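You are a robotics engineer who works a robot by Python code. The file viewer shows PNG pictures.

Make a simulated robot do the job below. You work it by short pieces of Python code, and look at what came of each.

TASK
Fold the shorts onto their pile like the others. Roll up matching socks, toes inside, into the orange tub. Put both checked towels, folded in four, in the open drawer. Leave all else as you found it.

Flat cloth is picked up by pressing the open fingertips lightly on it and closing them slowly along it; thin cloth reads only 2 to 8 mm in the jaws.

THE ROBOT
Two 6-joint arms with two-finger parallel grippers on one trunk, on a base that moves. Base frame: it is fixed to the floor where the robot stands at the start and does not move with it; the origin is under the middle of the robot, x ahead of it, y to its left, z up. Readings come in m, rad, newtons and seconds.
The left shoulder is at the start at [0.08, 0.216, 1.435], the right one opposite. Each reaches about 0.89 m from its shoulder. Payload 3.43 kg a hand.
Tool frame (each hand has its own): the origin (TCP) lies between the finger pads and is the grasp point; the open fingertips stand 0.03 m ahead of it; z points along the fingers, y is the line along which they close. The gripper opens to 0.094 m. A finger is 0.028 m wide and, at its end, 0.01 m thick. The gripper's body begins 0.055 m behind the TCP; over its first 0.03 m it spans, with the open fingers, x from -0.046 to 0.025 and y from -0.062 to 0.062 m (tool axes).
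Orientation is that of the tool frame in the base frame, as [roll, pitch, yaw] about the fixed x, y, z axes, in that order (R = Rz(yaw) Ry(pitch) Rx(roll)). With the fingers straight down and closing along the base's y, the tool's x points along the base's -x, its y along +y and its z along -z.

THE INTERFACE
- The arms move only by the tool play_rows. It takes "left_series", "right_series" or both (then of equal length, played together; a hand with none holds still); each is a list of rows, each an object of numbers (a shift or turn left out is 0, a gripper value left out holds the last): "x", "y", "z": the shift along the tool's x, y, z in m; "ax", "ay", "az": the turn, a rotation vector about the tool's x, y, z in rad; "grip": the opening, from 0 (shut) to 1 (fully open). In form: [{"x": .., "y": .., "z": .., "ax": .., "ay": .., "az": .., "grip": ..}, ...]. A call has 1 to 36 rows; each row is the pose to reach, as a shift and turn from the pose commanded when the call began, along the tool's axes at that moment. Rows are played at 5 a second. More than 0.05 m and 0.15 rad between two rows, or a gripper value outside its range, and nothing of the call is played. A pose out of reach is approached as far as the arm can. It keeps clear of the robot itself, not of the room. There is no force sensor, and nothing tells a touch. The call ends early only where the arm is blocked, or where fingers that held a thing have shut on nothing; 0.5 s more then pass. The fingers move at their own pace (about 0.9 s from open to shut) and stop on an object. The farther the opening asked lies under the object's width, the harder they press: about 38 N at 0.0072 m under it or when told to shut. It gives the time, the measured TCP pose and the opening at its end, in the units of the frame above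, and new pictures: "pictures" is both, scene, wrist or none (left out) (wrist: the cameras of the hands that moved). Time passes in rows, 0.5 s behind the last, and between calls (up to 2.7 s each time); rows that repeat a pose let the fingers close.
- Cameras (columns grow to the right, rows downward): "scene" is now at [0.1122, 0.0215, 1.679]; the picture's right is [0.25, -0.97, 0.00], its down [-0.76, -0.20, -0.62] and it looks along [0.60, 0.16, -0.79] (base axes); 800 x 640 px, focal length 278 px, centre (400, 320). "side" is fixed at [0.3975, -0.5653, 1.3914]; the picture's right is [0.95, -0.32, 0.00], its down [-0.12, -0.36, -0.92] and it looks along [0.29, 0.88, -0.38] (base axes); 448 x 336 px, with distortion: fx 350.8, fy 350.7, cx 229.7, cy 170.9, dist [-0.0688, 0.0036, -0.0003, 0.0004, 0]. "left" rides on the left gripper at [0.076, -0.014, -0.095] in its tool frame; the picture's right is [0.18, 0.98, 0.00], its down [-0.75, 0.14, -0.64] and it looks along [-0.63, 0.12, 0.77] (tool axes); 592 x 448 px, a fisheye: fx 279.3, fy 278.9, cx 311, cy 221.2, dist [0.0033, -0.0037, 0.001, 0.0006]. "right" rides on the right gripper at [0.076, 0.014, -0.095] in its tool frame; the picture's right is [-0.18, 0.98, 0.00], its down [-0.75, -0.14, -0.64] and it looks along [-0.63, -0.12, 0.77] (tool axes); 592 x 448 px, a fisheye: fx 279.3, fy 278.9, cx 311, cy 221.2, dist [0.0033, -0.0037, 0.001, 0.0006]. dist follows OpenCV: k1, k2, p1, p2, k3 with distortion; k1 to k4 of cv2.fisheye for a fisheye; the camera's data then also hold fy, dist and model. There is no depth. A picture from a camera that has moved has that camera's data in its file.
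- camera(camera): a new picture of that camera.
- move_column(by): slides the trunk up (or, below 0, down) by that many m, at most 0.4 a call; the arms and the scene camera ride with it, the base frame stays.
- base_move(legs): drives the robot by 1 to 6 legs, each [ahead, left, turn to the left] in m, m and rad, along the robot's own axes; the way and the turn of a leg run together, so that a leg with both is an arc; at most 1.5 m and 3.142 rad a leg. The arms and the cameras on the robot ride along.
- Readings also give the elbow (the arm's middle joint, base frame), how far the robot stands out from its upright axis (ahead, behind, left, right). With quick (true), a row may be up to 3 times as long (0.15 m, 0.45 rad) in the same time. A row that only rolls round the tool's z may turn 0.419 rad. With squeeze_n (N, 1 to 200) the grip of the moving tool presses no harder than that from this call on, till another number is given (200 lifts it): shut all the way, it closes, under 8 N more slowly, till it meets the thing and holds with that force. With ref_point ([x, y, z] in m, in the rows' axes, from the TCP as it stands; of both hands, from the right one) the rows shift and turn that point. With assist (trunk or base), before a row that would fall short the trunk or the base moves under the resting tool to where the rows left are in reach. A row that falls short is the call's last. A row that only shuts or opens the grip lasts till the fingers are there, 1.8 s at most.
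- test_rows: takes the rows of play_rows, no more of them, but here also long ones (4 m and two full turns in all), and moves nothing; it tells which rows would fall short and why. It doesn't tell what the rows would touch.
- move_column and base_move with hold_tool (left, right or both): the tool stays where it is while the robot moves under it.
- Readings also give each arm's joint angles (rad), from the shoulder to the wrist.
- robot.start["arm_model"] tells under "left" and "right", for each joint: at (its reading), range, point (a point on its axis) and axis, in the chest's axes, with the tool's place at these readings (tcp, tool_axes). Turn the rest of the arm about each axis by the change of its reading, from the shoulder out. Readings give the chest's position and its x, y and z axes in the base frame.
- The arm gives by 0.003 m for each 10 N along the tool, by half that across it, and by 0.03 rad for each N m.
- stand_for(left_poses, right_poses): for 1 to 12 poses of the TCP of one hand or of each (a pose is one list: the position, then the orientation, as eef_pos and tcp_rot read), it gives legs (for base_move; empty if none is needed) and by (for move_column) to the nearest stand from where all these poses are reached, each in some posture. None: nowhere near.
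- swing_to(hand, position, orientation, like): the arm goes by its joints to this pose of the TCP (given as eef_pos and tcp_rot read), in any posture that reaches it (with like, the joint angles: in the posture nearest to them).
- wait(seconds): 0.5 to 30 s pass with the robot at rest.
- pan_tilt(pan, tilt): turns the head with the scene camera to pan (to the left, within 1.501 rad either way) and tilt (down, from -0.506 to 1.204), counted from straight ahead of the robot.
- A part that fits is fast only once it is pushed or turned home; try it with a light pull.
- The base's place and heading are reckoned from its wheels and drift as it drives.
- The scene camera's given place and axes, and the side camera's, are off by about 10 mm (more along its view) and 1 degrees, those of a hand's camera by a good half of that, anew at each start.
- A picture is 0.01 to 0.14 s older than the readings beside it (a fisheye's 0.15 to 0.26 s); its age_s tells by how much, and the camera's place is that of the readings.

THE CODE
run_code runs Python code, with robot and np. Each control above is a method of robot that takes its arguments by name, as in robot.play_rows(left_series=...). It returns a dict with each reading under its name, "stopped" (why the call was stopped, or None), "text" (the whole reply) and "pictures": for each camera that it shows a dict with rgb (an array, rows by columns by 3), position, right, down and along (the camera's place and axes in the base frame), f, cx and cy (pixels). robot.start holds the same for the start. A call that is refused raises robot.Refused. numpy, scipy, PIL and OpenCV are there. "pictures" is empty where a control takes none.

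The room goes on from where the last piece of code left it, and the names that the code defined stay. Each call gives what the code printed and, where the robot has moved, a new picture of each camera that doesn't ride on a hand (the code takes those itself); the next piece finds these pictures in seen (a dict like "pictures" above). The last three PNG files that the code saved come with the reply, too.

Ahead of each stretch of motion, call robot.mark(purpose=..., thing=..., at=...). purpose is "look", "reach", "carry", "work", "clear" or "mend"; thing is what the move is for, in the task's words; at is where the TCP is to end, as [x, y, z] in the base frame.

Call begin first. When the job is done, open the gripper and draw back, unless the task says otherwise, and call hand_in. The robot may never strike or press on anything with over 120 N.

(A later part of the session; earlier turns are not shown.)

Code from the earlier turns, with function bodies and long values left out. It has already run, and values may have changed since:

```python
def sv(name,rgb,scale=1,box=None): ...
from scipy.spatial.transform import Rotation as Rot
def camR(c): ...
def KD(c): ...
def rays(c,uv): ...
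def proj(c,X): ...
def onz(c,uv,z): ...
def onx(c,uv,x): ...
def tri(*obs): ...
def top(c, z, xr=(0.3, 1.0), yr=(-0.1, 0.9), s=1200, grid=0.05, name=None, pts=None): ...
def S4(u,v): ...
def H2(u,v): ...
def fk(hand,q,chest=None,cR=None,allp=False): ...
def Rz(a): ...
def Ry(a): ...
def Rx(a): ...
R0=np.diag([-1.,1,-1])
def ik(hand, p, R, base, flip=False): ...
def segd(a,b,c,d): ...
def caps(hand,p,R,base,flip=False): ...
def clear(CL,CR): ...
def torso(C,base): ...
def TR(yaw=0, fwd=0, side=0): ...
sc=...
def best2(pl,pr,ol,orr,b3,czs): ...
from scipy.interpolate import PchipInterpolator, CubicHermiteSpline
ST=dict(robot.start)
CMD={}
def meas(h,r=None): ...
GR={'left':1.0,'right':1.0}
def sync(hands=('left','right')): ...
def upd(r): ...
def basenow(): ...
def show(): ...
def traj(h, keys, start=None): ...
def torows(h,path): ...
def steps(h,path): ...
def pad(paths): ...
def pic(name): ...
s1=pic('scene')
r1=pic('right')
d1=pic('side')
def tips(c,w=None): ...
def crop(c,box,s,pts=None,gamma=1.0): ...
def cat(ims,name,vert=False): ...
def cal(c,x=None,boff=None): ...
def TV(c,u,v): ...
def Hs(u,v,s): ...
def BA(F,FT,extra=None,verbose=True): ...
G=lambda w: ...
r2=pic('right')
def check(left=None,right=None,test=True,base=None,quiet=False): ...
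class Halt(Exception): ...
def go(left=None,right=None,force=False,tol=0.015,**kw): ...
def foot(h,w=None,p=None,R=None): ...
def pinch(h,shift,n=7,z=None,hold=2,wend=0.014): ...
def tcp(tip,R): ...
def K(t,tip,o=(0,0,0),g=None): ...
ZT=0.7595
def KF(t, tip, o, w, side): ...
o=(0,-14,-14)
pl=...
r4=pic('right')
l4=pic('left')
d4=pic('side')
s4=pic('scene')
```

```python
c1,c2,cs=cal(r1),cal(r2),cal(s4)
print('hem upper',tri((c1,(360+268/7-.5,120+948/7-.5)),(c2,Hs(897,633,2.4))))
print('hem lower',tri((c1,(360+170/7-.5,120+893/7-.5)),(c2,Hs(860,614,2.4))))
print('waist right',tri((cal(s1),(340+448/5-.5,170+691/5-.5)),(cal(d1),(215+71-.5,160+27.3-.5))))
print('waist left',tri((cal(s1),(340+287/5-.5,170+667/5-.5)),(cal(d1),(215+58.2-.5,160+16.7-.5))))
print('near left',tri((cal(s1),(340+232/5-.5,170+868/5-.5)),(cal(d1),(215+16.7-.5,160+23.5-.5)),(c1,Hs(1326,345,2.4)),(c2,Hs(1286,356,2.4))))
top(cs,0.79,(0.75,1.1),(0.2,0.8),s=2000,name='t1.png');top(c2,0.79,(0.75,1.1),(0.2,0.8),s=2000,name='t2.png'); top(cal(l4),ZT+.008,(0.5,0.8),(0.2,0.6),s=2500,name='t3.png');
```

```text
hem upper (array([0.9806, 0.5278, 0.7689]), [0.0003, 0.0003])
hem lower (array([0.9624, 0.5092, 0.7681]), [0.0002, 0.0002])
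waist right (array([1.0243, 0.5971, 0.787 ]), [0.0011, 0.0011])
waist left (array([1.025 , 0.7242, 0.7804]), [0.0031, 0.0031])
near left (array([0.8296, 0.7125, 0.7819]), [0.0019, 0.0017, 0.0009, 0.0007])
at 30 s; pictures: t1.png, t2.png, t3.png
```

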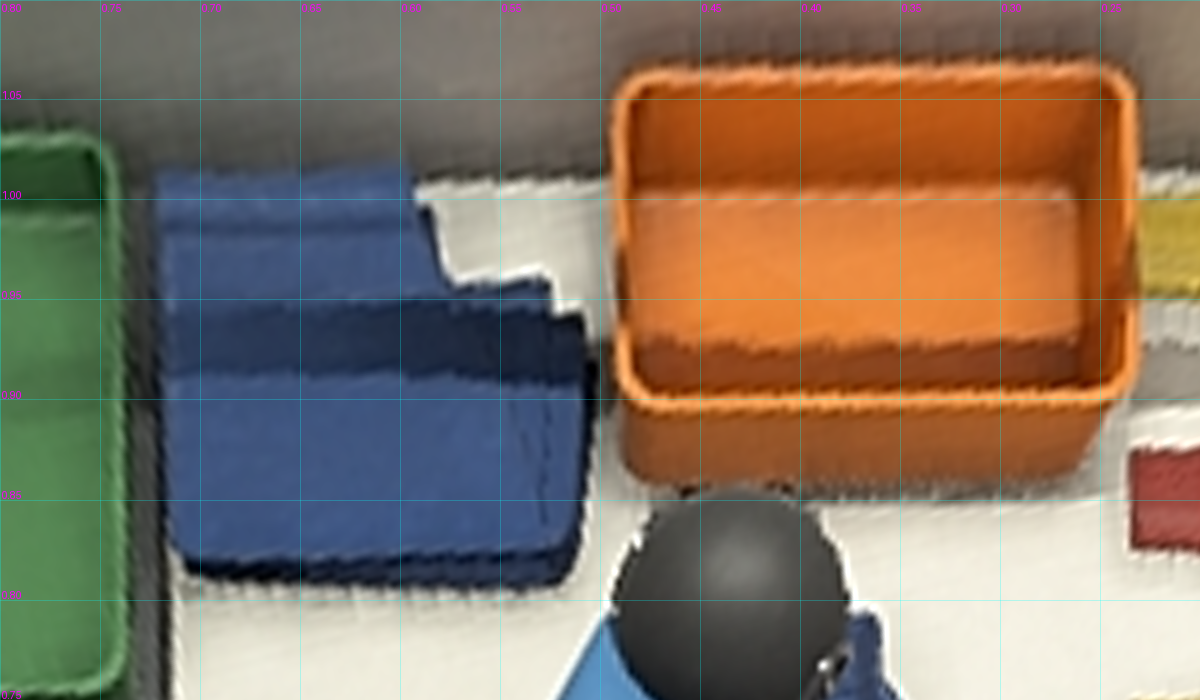

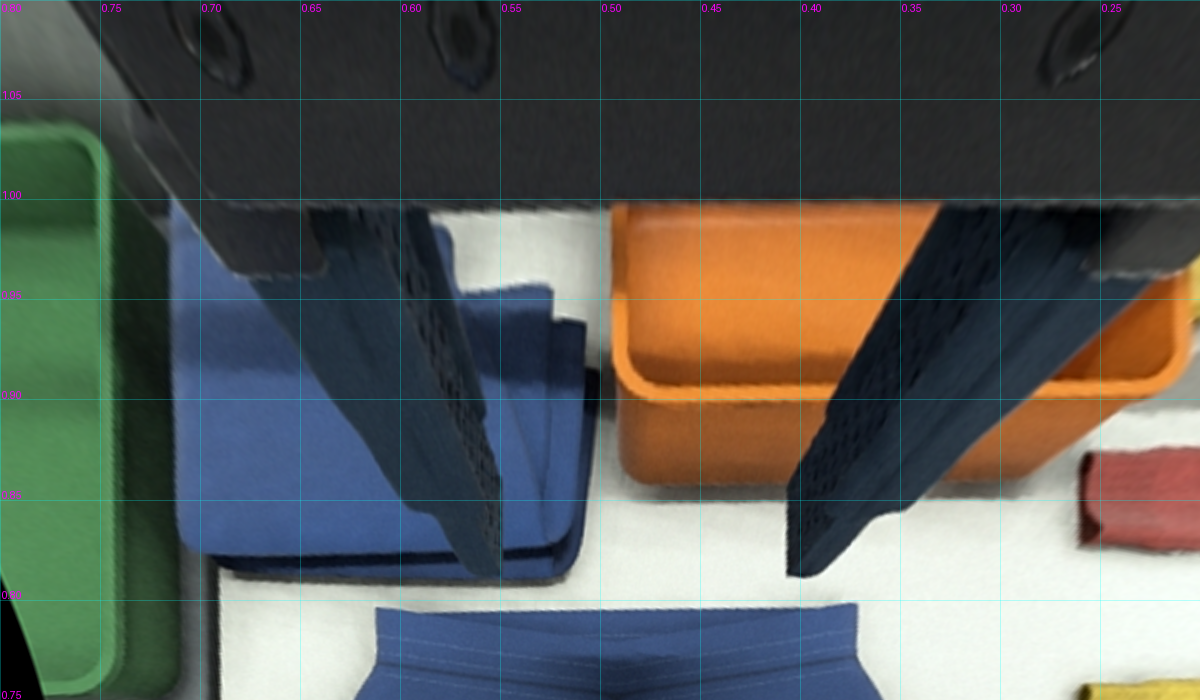

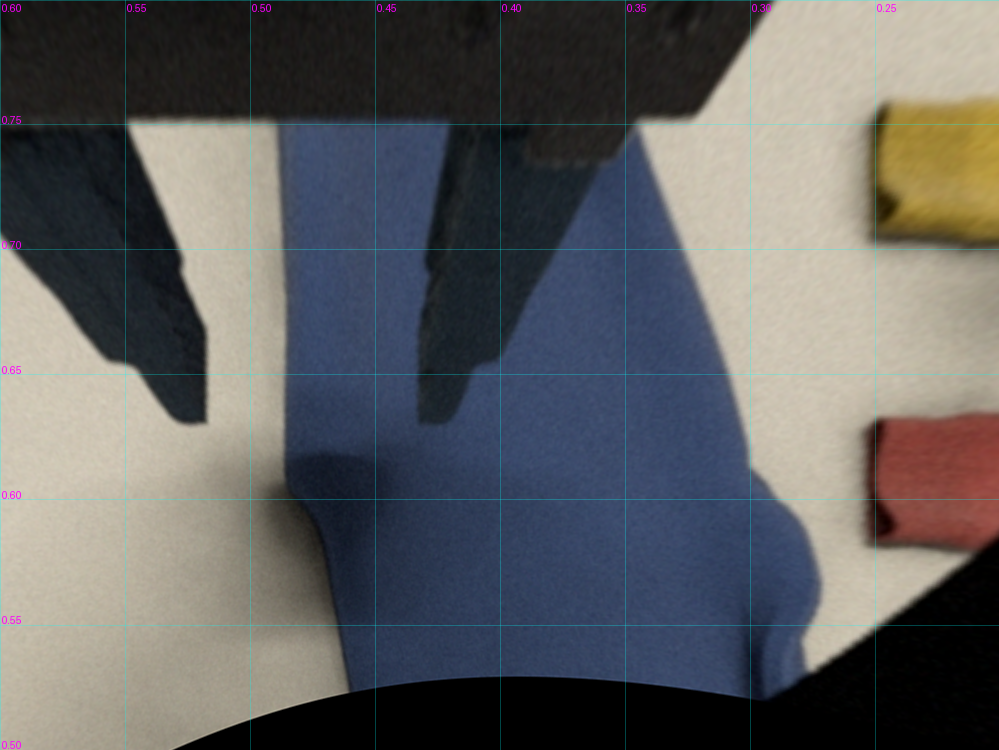

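```python
l5=pic('left'); top(cal(l5),ZT+.008,(0.5,0.8),(0.2,0.6),s=2500,name='t3.png');
def TP(yaw=0,fwd=0,side=0,post=0):
    return Rz(np.radians(post))@Rx(np.radians(side))@Ry(-np.radians(fwd))@Rz(np.radians(yaw))@R0
pl=traj('left',[K(14,(0.615,0.443,0.79),TP(-87),G(0.06))])
pr=traj('right',[K(7,(0.67,0.25,0.83),TP(48,8,7),G(0.06)),K(14,(0.622,0.316,0.79),TP(93),G(0.06))])
check(pl,pr)
b=basenow()
for x,z,f in((0.98,0.95,80),(0.92,0.88,70),(0.86,0.805,62)):
  for cz in(1.3,1.24,1.18):
    A=caps('left',tcp((x,0.683,z),TP(-90,f)),TP(-90,f),b[:3]+(cz,)); B=caps('right',tcp((x,0.556,z),TP(90,f)),TP(90,f),b[:3]+(cz,))
    print(x,cz,A[1].round(2),round(A[2],3),B[1].round(2),round(B[2],3),round(clear(A[0],B[0]),3),B[0][0][1].round(2))
```

```text
rows 14 {'left': (0.0038, 0.15), 'right': (0.0178, 0.149)} arms/torso/joint margin/short [0.017 0.037 0.002 0.   ]
every row is in reach
0.98 1.3 [-0.09  0.35  0.    1.39 -0.25 -0.36 -1.32] 0 [-0.5   0.56  0.    1.05 -1.15 -0.54 -0.39] 0 0.017 [0.47 0.4  1.01]
0.98 1.24 [-0.09  0.38  0.    1.54 -0.17 -0.53 -1.4 ] 0 [-0.5   0.57  0.    1.23 -0.91 -0.64 -0.67] 0 0.017 [0.47 0.4  0.95]
0.98 1.18 [-0.09  0.43  0.    1.66 -0.14 -0.7  -1.45] 0 [-0.5   0.6   0.    1.36 -0.77 -0.75 -0.86] 0 0.017 [0.48 0.41 0.9 ]
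0.92 1.3 [-0.1   0.2   0.    1.51 -0.2  -0.5  -1.36] 0 [-0.55  0.42  0.    1.19 -0.92 -0.66 -0.56] 0 0.017 [0.43 0.39 0.98]
0.92 1.24 [-0.1   0.22  0.    1.67 -0.15 -0.68 -1.42] 0 [-0.55  0.43  0.    1.37 -0.76 -0.79 -0.77] 0 0.017 [0.43 0.39 0.93]
0.92 1.18 [-0.1   0.27  0.    1.8  -0.12 -0.85 -1.45] 0 [-0.55  0.46  0.    1.51 -0.67 -0.92 -0.92] 0 0.017 [0.44 0.4  0.87]
0.86 1.3 [-0.11  0.08  0.    1.53 -0.2  -0.53 -1.35] 0 [-0.6   0.31  0.    1.21 -0.85 -0.72 -0.55] 0 0.017 [0.39 0.38 0.97]
0.86 1.24 [-0.11  0.08  0.    1.71 -0.15 -0.72 -1.4 ] 0 [-0.6   0.3   0.    1.42 -0.72 -0.86 -0.74] 0 0.017 [0.39 0.37 0.91]
0.86 1.18 [-0.11  0.11  0.    1.87 -0.13 -0.9  -1.44] 0 [-0.6   0.32  0.    1.58 -0.63 -1.   -0.88] 0 0.017 [0.39 0.38 0.85]
at 30 s; pictures: scene, side, t3.png
```

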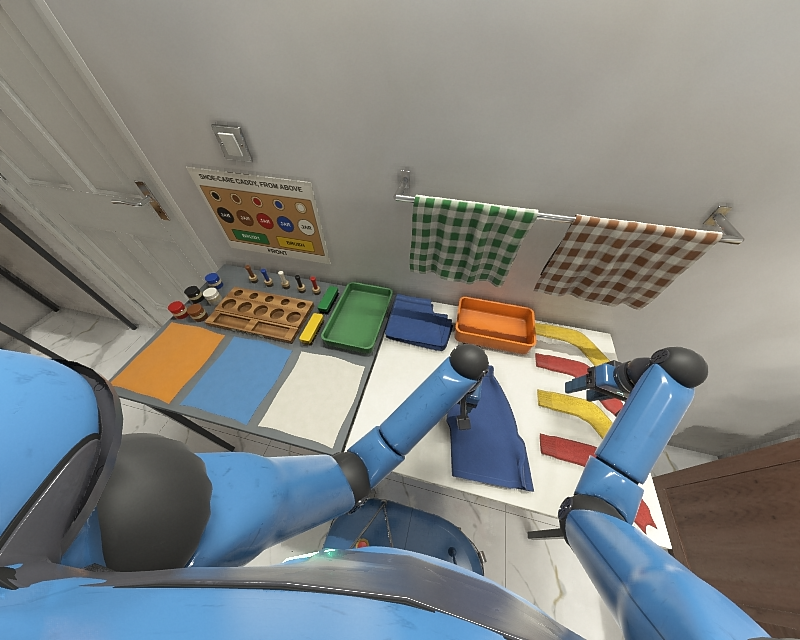

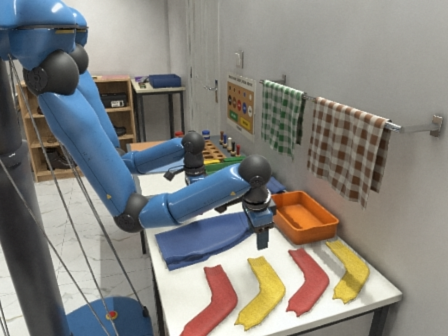

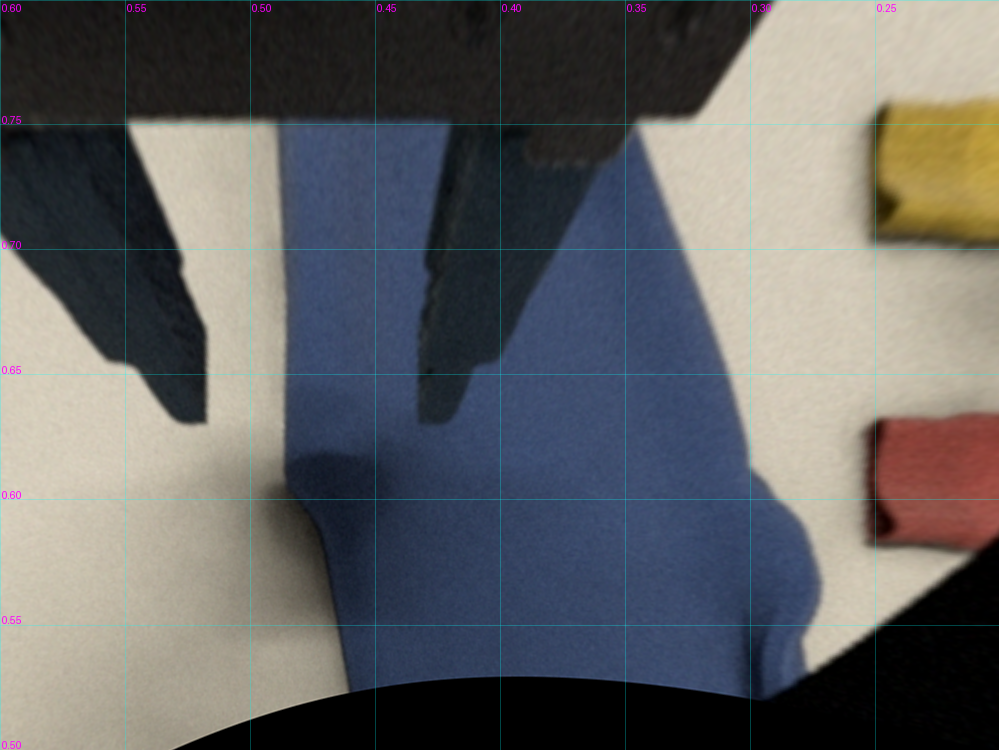

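```python
s5=pic('scene'); d5=pic('side'); r5=pic('right')
print(l5['position'],l5['tool'][0],s5['position'],s4['position'],s1['position'])
def armpts(h):
    p,R=meas(h); w=ST[h+'_gripper_width']/2
    return np.array([p-0.205*R[:,2],p+R@np.array([0.076,-0.014 if h=='left' else 0.014,-0.095])]+[p+R@np.array([a,s*(w+0.005),0.03]) for a in(-.014,.014) for s in(-1,1)])
A=np.r_[armpts('left'),armpts('right')]
crop(s5,(420,320,720,500),5,proj(cal(s5),A)).save('s.png')
crop(d5,(140,110,300,280),6,proj(cal(d5),A)).save('d.png')
cat([crop(l5,(0,0,592,448),1.3,proj(cal(l5),np.r_[A,[[0.58,0.227,0.763],[0.63,0.227,0.763],[0.71,0.227,0.763]]]),0.7),crop(r5,(0,0,592,448),1.3,proj(cal(r5),np.r_[A,[[0.76,0.227,0.763],[0.71,0.227,0.763]]]),0.7)],'r.png')
```

```text
[0.5427 0.4562 0.9435] [0.6193 0.4709 0.848 ] [0.3039 0.5314 1.5439] [0.3039 0.5314 1.5439] [0.3036 0.5312 1.5943]
at 30 s; pictures: s.png, d.png, r.png
```

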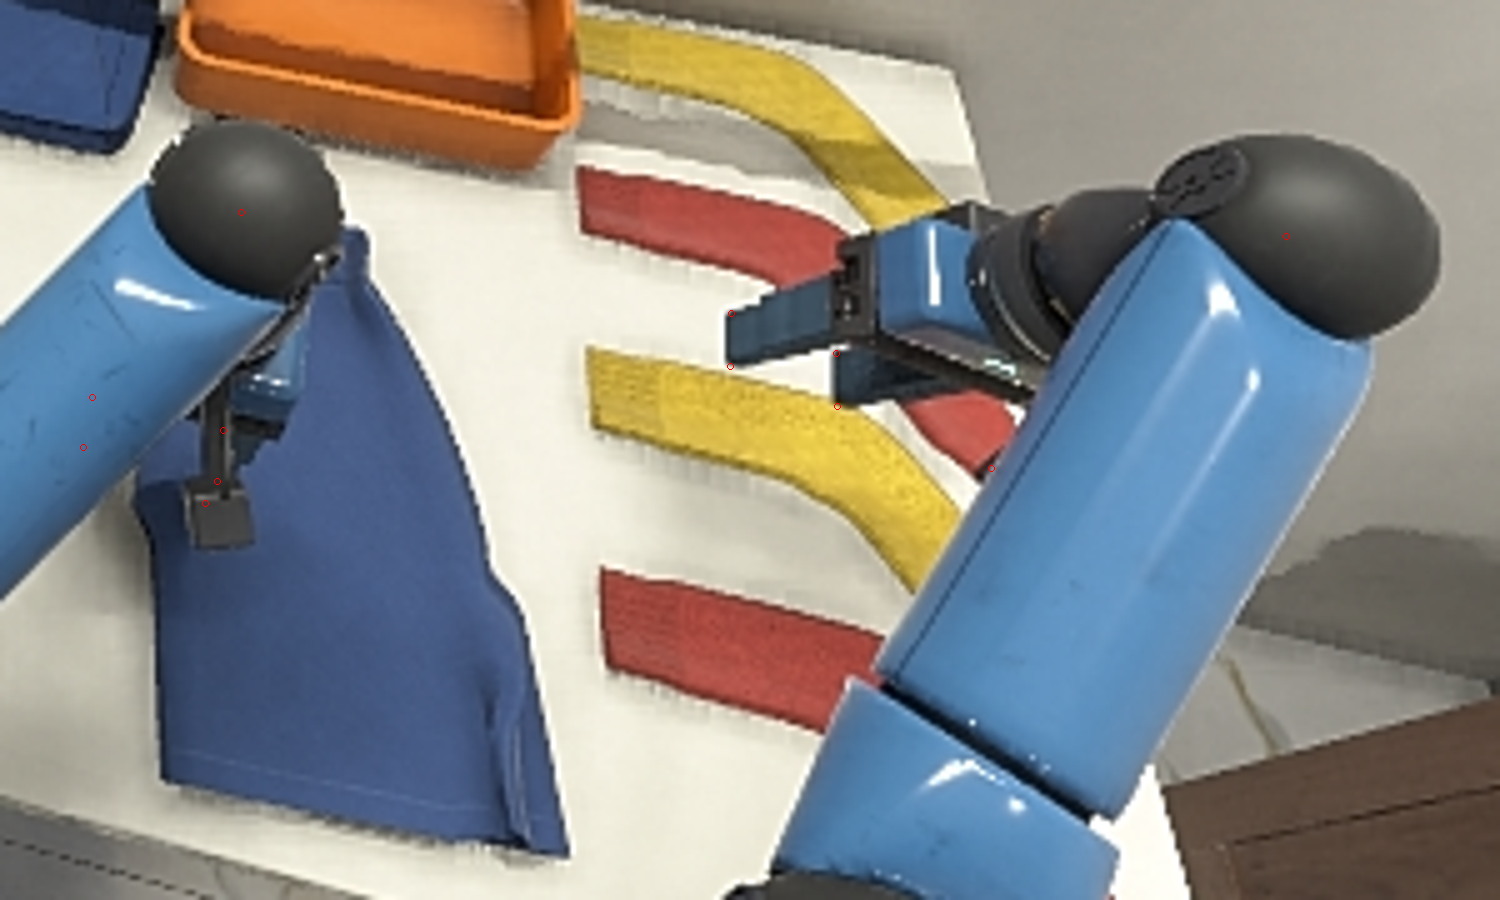

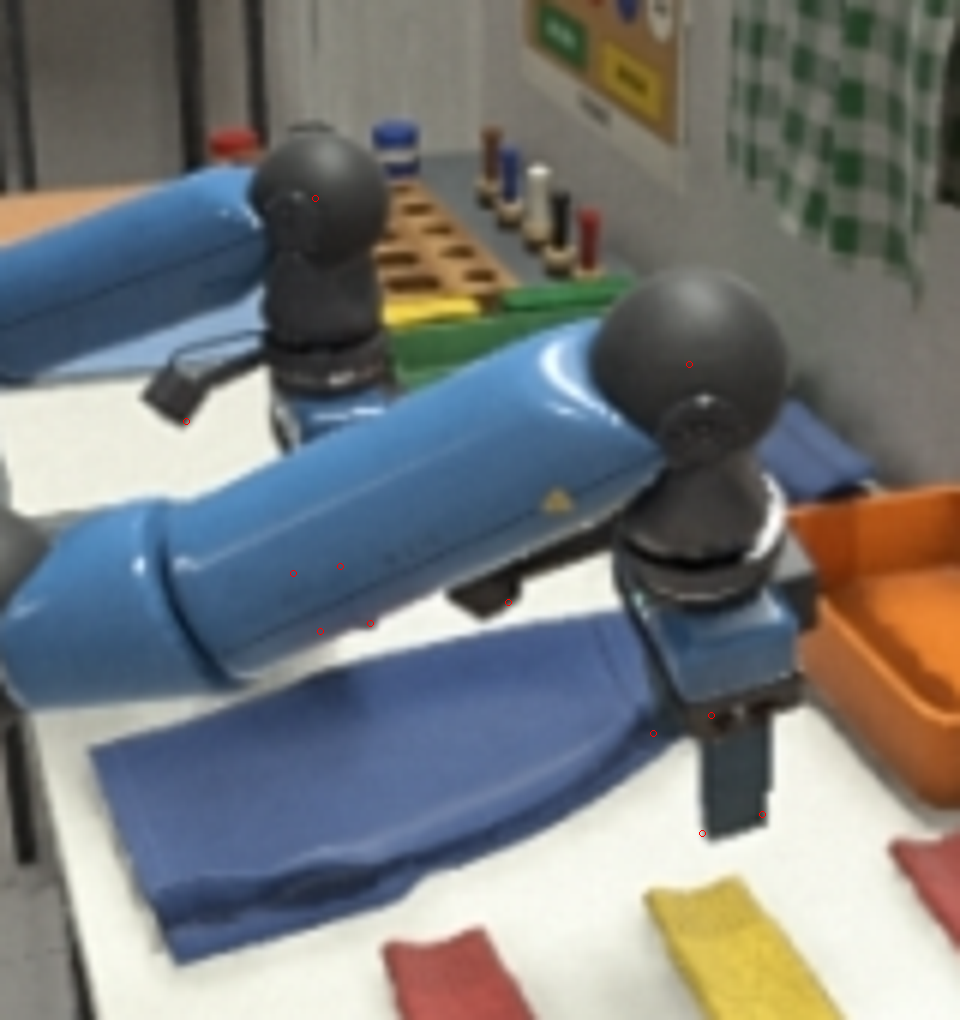

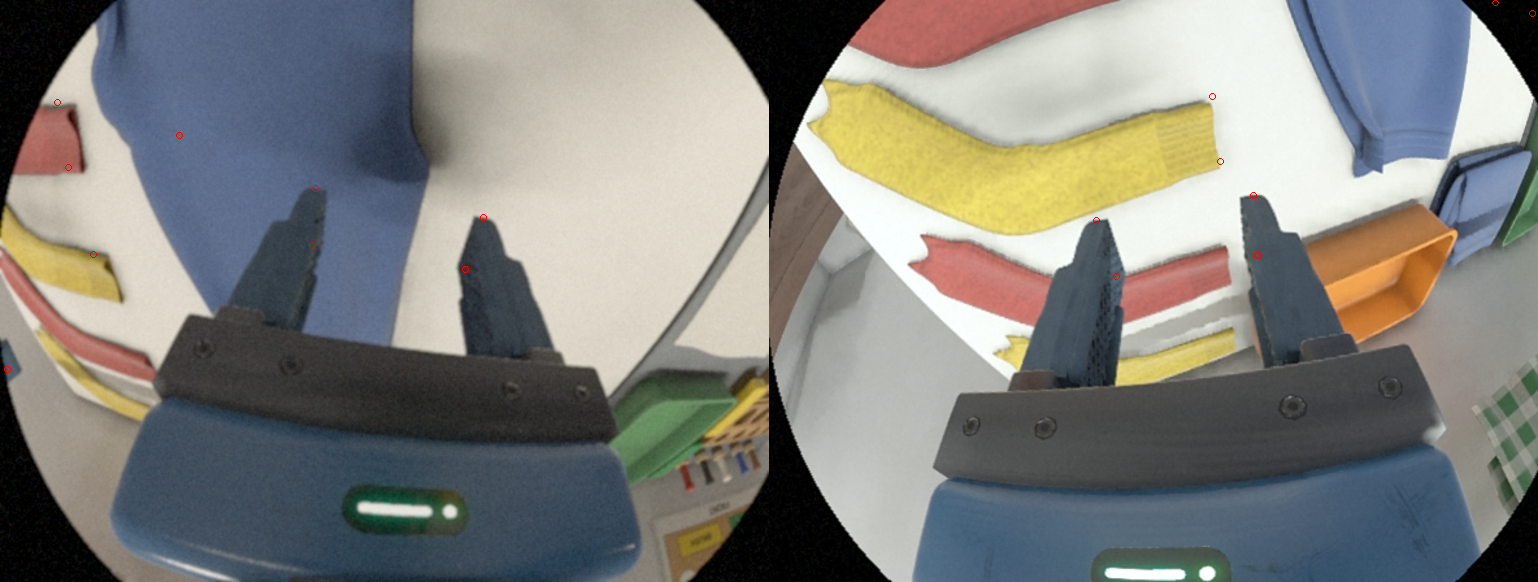

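```python
def traj(h,keys,start=None,v0=0.4,v1=0.0):
    p,R,g=start if start else (CMD[h][0],CMD[h][1],GR[h])
    T=[0];Ps=[np.array(p,float)];Rs=[R];Gs=[g]
    for k in keys:
        k=list(k)+[None]*(4-len(k))
        T.append(k[0]);Ps.append(Ps[-1] if k[1] is None else np.array(k[1],float));Rs.append(Rs[-1] if k[2] is None else k[2]);Gs.append(Gs[-1] if k[3] is None else k[3])
    T=np.array(T,float); n=int(round(T[-1])); t=np.arange(1,n+1)
    def sm(Y):
        Y=np.array(Y,float)
        d=PchipInterpolator(T,Y).derivative()(T); d[0]*=v0; d[-1]*=v1
        return CubicHermiteSpline(T,Y,d)(t)
    Q=[Rot.from_matrix(r).as_quat() for r in Rs]
    for i in range(1,len(Q)):
        if Q[i]@Q[i-1]<0: Q[i]=-Q[i]
    q=sm(Q); pp=sm(Ps); gg=np.interp(t,T,Gs)
    return [(pp[i],Rot.from_quat(q[i]).as_matrix(),float(gg[i])) for i in range(n)]
pl=traj('left',[K(13,(0.615,0.443,0.79),TP(-87),G(0.06)),K(18,(0.615,0.443,0.7625),TP(-87),G(0.06))])
pr=traj('right',[K(7,(0.67,0.25,0.83),TP(52,9,7),G(0.06)),K(13,(0.622,0.316,0.79),TP(93),G(0.06)),K(18,(0.622,0.316,0.7625),TP(93),G(0.06))])
robot.mark(purpose='reach',thing='shorts',at=[0.615,0.443,0.7925])
go(pl,pr)
def look(zs=0.765,xr=(0.42,0.9),yr=(0.15,0.7),s=1800,dbox=(120,130,340,300),hands=True):
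    global rc,lc,dc,sc
    rc=pic('right'); lc=pic('left'); dc=pic('side'); sc=pic('scene')
    if hands: cat([crop(lc,(0,0,592,448),1.3,None,0.7),crop(rc,(0,0,592,448),1.3,None,0.7)],'r.png')
    top(cal(sc),zs,xr,yr,s=s,name='t1.png')
    if dbox: crop(dc,dbox,1100/(dbox[2]-dbox[0])).save('d.png')
look()
```

```text
rows 18 {'left': (0.0073, 0.166), 'right': (0.0191, 0.165)} arms/torso/joint margin/short [0.017 0.036 0.003 0.   ]
every row is in reach
Traceback (most recent call last):
  File "code28", line 21, in <module>
    go(pl,pr)
    ~~^^^^^^^
  File "code14", line 28, in go
    r=upd(robot.play_rows(**{h+'_series':torows(h,p[a:b]) for h,p in paths.items()},**kw))
          ~~~~~~~~~~~~~~~^^^^^^^^^^^^^^^^^^^^^^^^^^^^^^^^^^^^^^^^^^^^^^^^^^^^^^^^^^^^^^^^
Refused: row 4 steps farther than a row can; nothing moved
at 30 s; pictures: scene, side
```

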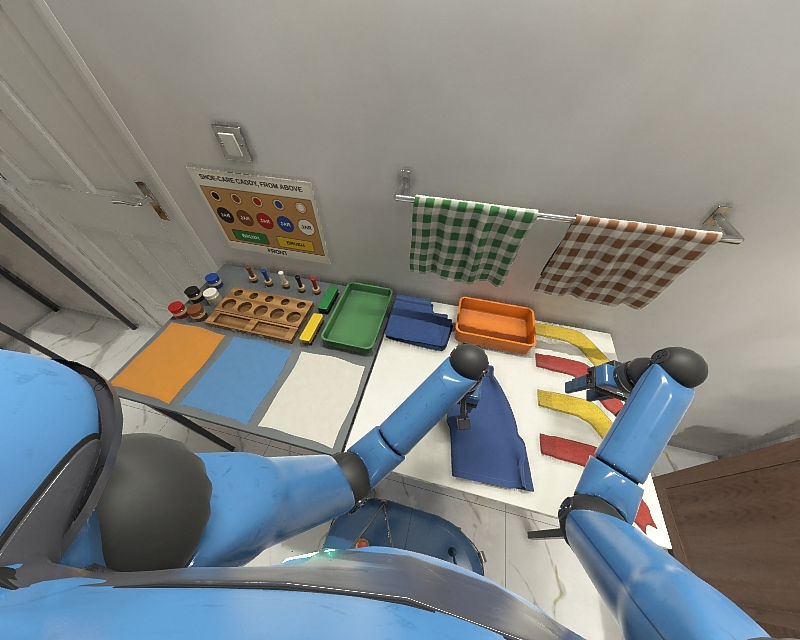

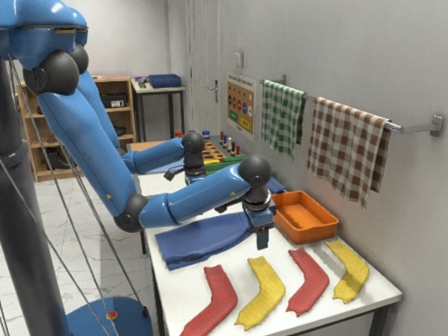

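```python
def retime(paths,mp=0.047,mr=0.143):
    paths,n=pad(paths); full={h:[(CMD[h][0],CMD[h][1],GR[h])]+p for h,p in paths.items()}
    load=np.ones(n)
    for h,p in full.items():
        for i in range(n):
            load[i]=max(load[i],np.linalg.norm(p[i+1][0]-p[i][0])/mp,Rot.from_matrix(p[i+1][1]@p[i][1].T).magnitude()/mr)
    if load.max()<=1.03: return paths
    c=np.r_[0,np.cumsum(load)]; m=int(np.ceil(c[-1]-1e-6)); u=np.interp(np.arange(1,m+1)*c[-1]/m,c,np.arange(n+1)); out={}
    for h,p in full.items():
        o=[]
        for x in u:
            i=min(int(x),n-1); f=x-i; a,b=p[i],p[i+1]
            o.append((a[0]+(b[0]-a[0])*f,Rot.from_rotvec(Rot.from_matrix(b[1]@a[1].T).as_rotvec()*f).as_matrix()@a[1],a[2]+(b[2]-a[2])*f if b[2]>0 or f<1e-6 else 0.0))
        out[h]=o
    return out
_go=go
def go(left=None,right=None,rt=True,**kw):
    p={h:q for h,q in(('left',left),('right',right)) if q}
    if rt: p=retime(p)
    return _go(p.get('left'),p.get('right'),**kw)
def look(zs=0.765,xr=(0.42,0.9),yr=(0.15,0.7),s=1800,dbox=(120,130,340,300),hands=True):
    global rc,lc,dc,sc
    rc=pic('right'); lc=pic('left'); dc=pic('side'); sc=pic('scene')
    if hands: cat([crop(lc,(0,0,592,448),1.3,None,0.7),crop(rc,(0,0,592,448),1.3,None,0.7)],'r.png')
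    top(cal(sc),zs,xr,yr,s=s,name='t1.png')
    if dbox: crop(dc,dbox,1100/(dbox[2]-dbox[0])).save('d.png')
go(pl,pr)
look()
```

```text
rows 19 {'left': (0.0073, 0.142), 'right': (0.0169, 0.142)} arms/torso/joint margin/short [0.017 0.036 0.003 0.   ]
every row is in reach
t 34.4 stopped None base [0.1912, 0.5105, -0.001] chest z 1.3004
  left [0.6151 0.4432 0.7942] err mm [0.1 0.2 1.7] rot err [ 0.    -0.006 -0.002] w 0.06 q [-0.688, 0.255, 0.0, 1.557, -0.003, -1.808, -0.831]
  right [0.6221 0.315  0.7945] err mm [ 0.1 -1.   2. ] rot err [ 0.002 -0.003  0.003] w 0.06 q [-0.059, 0.002, 0.0, 1.878, 0.002, -1.876, -1.569]
wall 15.5
at 34 s; pictures: scene, side, r.png, t1.png, d.png
```

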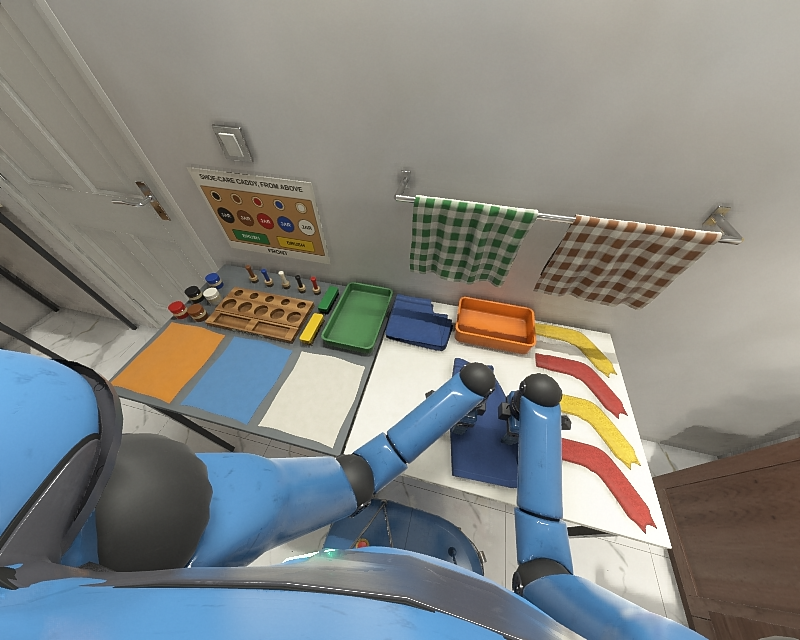

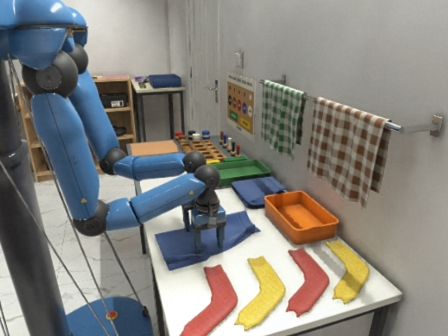

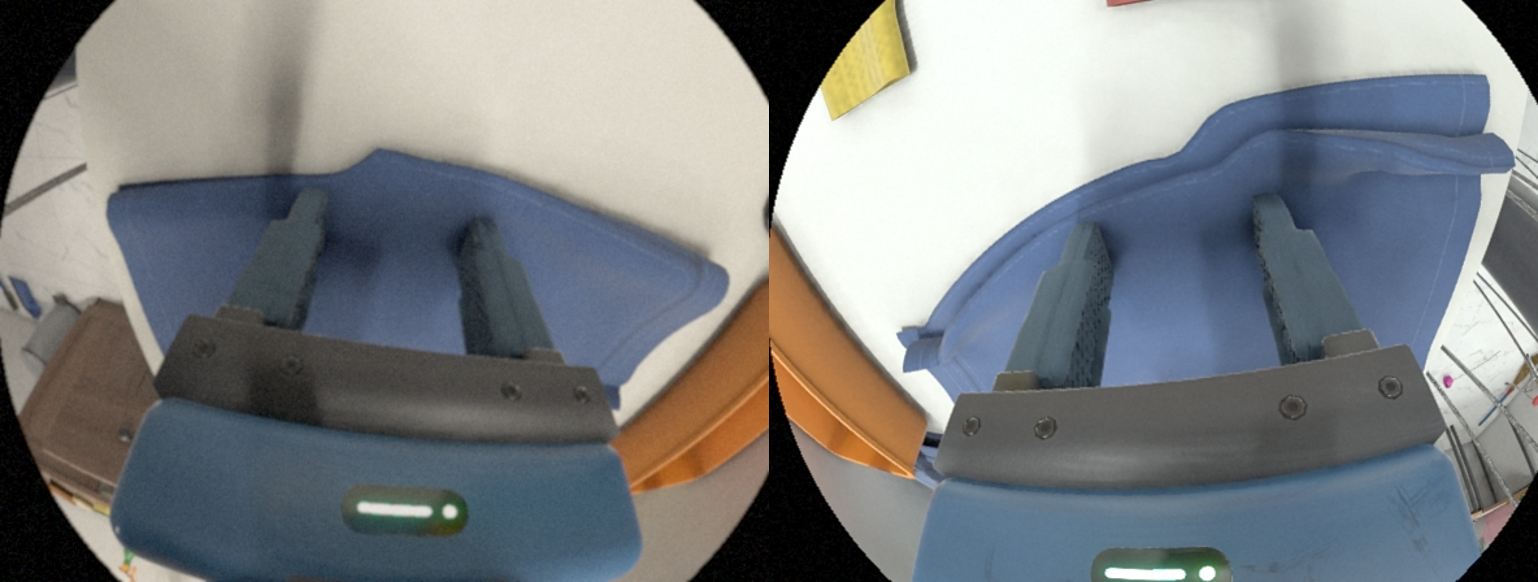

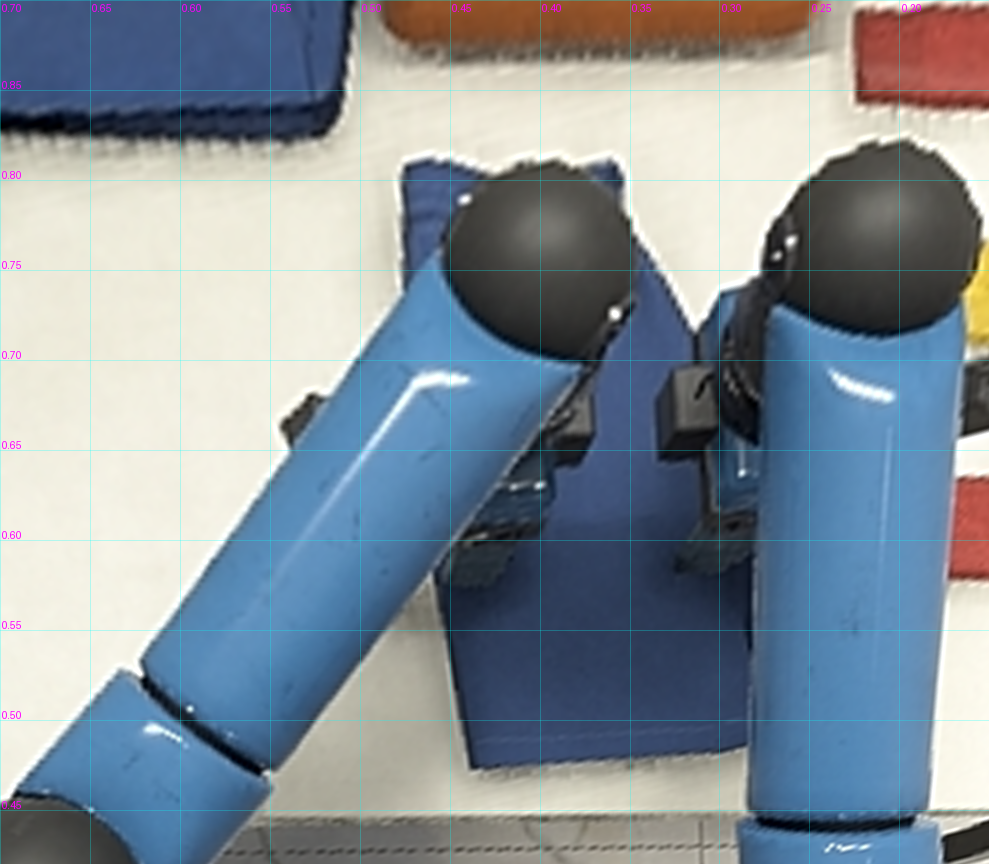

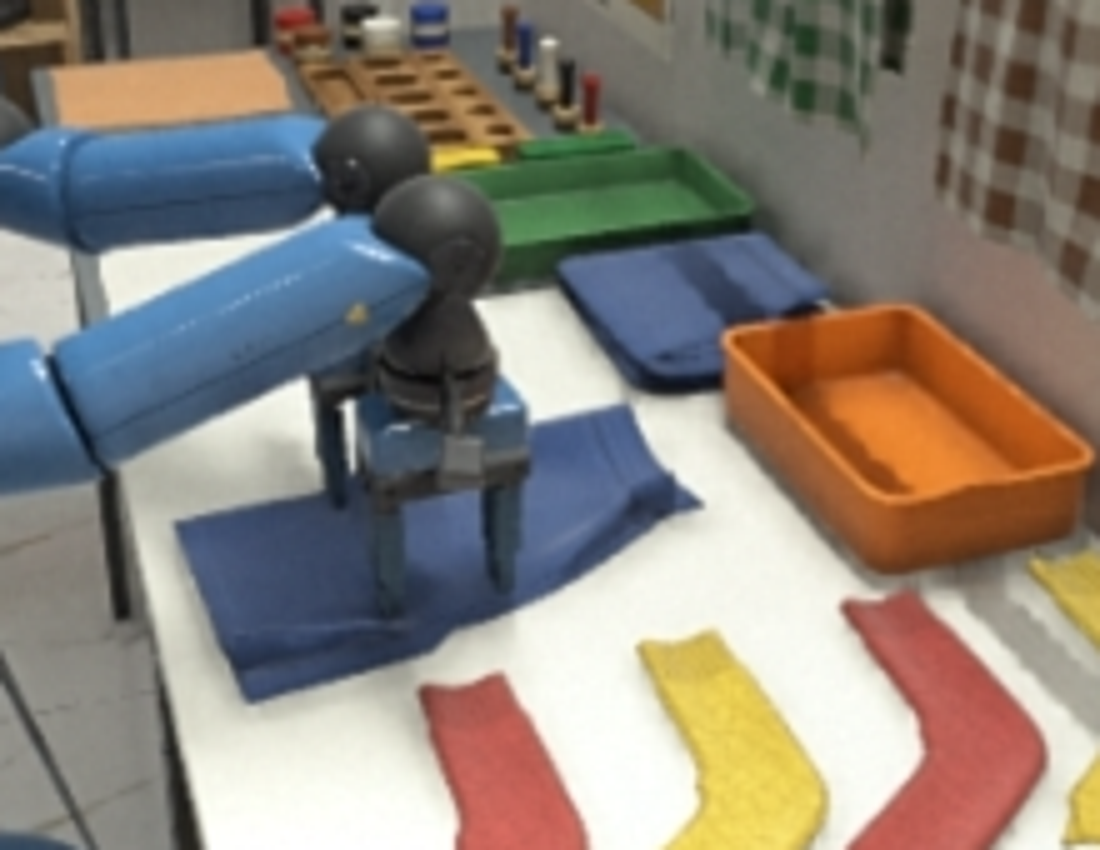

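```python
robot.mark(purpose='work',thing='shorts',at=[0.615,0.443,0.7925])
go(pinch('left',(0,0,0),n=8,wend=0.016,hold=2),pinch('right',(0,0,0),n=8,wend=0.016,hold=2),squeeze_n=20)
look()
```

```text
rows 10 {'left': (0.0, 0.0), 'right': (0.0, 0.0)} arms/torso/joint margin/short [0.017 0.036 0.135 0.   ]
every row is in reach
t 46.0 stopped None base [0.1913, 0.5105, -0.001] chest z 1.3002
  left [0.6159 0.4427 0.7957] err mm [ 0.9 -0.3  3.2] rot err [ 0.001 -0.013 -0.002] w 0.01 q [-0.689, 0.255, 0.0, 1.56, -0.007, -1.808, -0.831]
  right [0.6224 0.3161 0.7957] err mm [0.4 0.1 3.2] rot err [-0.002 -0.006  0.001] w 0.01 q [-0.065, 0.002, 0.0, 1.88, -0.002, -1.878, -1.564]
wall 176.5
at 46 s; pictures: scene, side, r.png, t1.png, d.png
```

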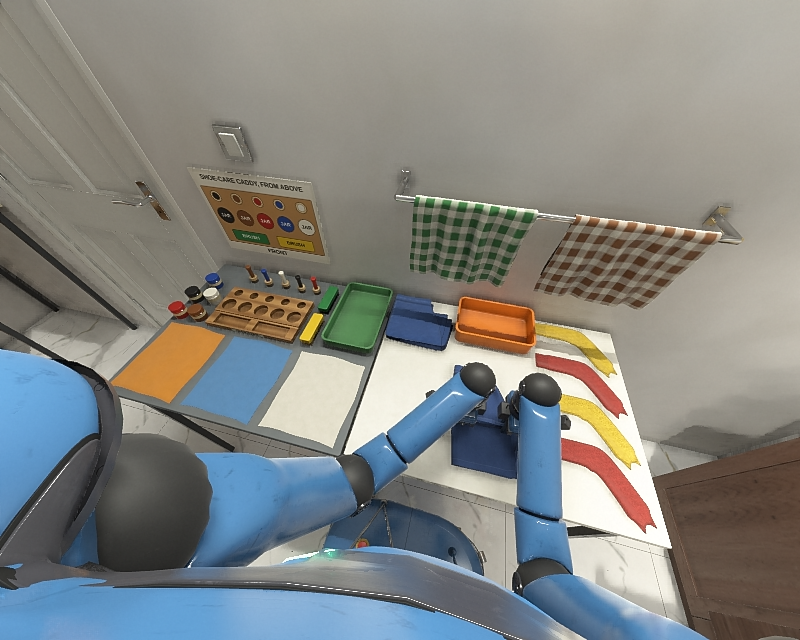

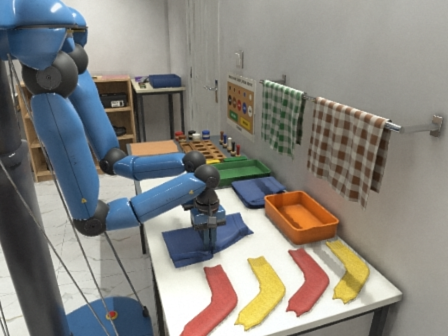

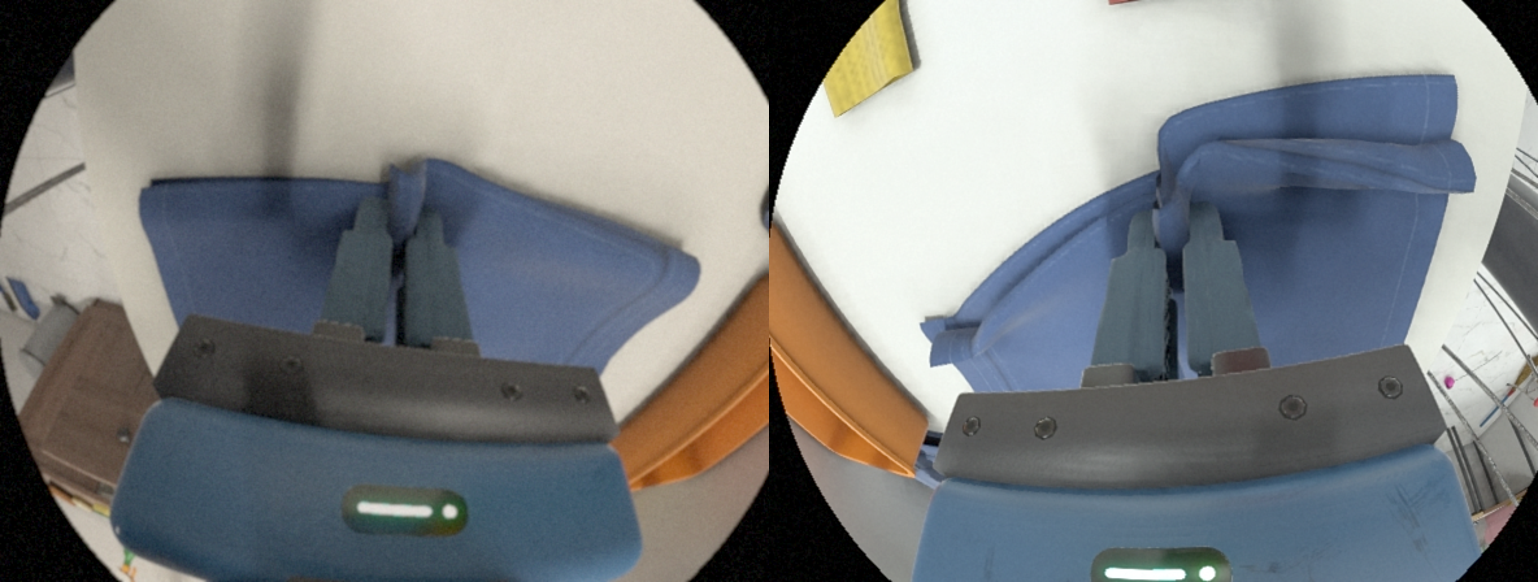

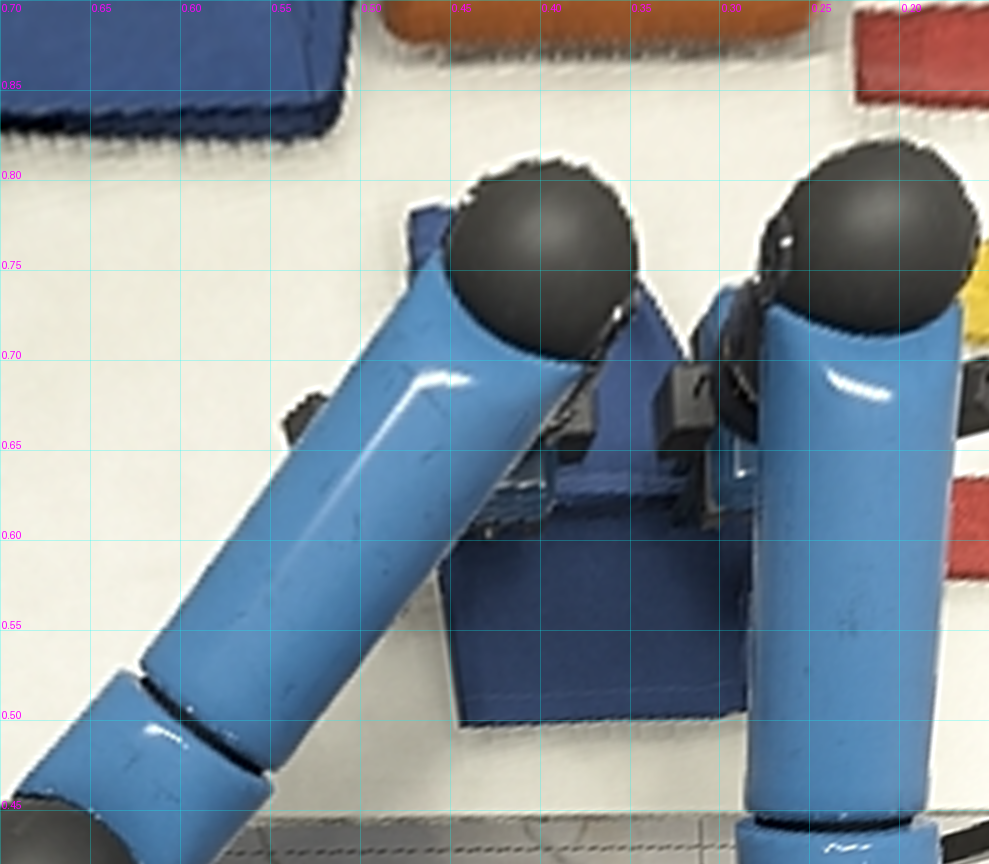

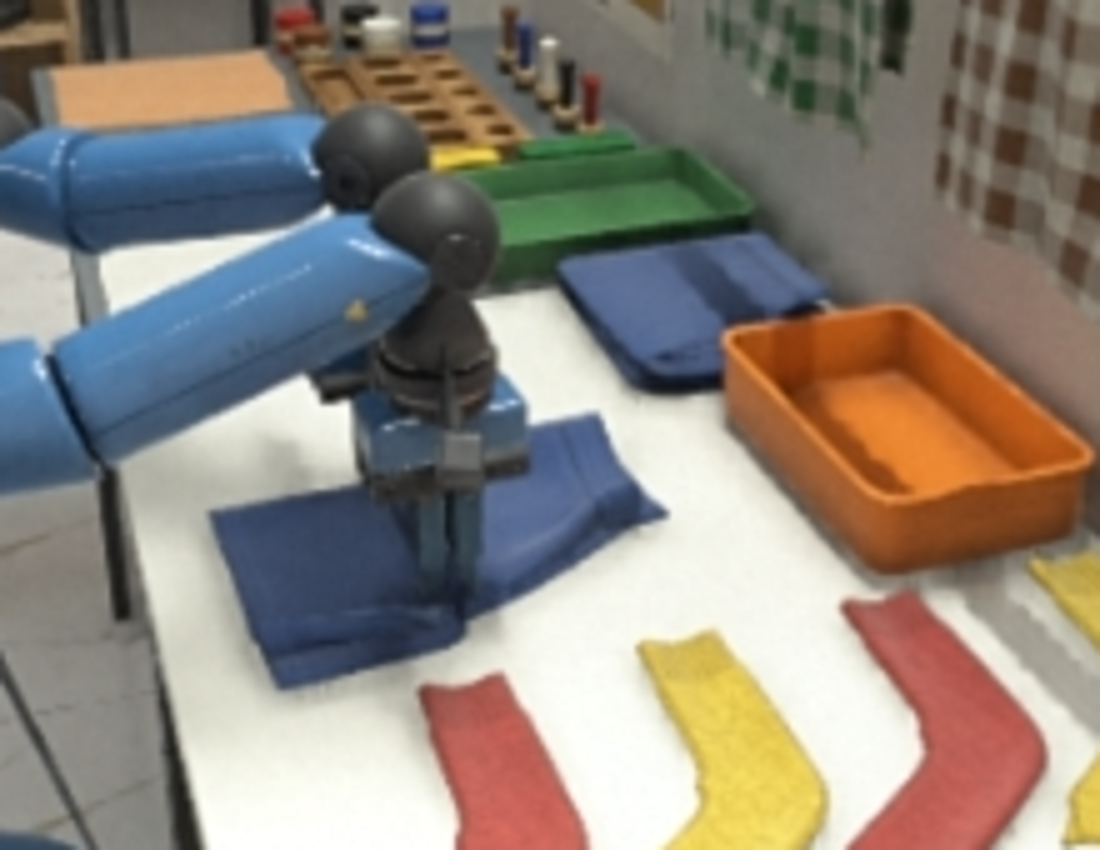

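```python
def both(keys,sep=0.127):
    # keys: (row, tip of the left hand, forward lean, heading of the pair, opening)
    kl=[];kr=[]
    for t,tip,f,hd,g in keys:
        tip=np.array(tip,float); off=Rz(np.radians(hd))@np.array([0,-sep,0])
        kl.append(K(t,tip,TP(-90,f,0,hd),g)); kr.append(K(t,tip+off,TP(90,f,0,hd),g))
    return traj('left',kl),traj('right',kr)
pl,pr=both([(7,(0.63,0.445,0.86),22,3,0),(14,(0.68,0.52,0.96),48,1.5,0),(25,(0.84,0.687,0.98),72,0,0)])
robot.mark(purpose='carry',thing='shorts',at=[0.83,0.687,0.83])
go(pl,pr)
look(0.785,(0.6,1.1),(0.3,0.9),dbox=(180,90,340,230))
```

```text
rows 25 {'left': (0.028, 0.071), 'right': (0.0278, 0.071)} arms/torso/joint margin/short [0.017 0.012 0.136 0.   ]
every row is in reach
t 51.5 stopped None base [0.1912, 0.5105, -0.001] chest z 1.3001
  left [0.8107 0.6872 0.9884] err mm [-0.8  0.2 -0.9] rot err [-0.002 -0.004  0.002] w 0.0077 q [-0.11, 0.024, 0.0, 2.021, -0.152, -0.794, -1.428]
  right [0.8111 0.5602 0.9887] err mm [-0.4  0.2 -0.6] rot err [-0.     0.005  0.007] w 0.0085 q [-0.656, 0.26, 0.0, 1.724, -0.77, -0.967, -0.834]
wall 72.2
at 52 s; pictures: scene, side, r.png, t1.png, d.png
```

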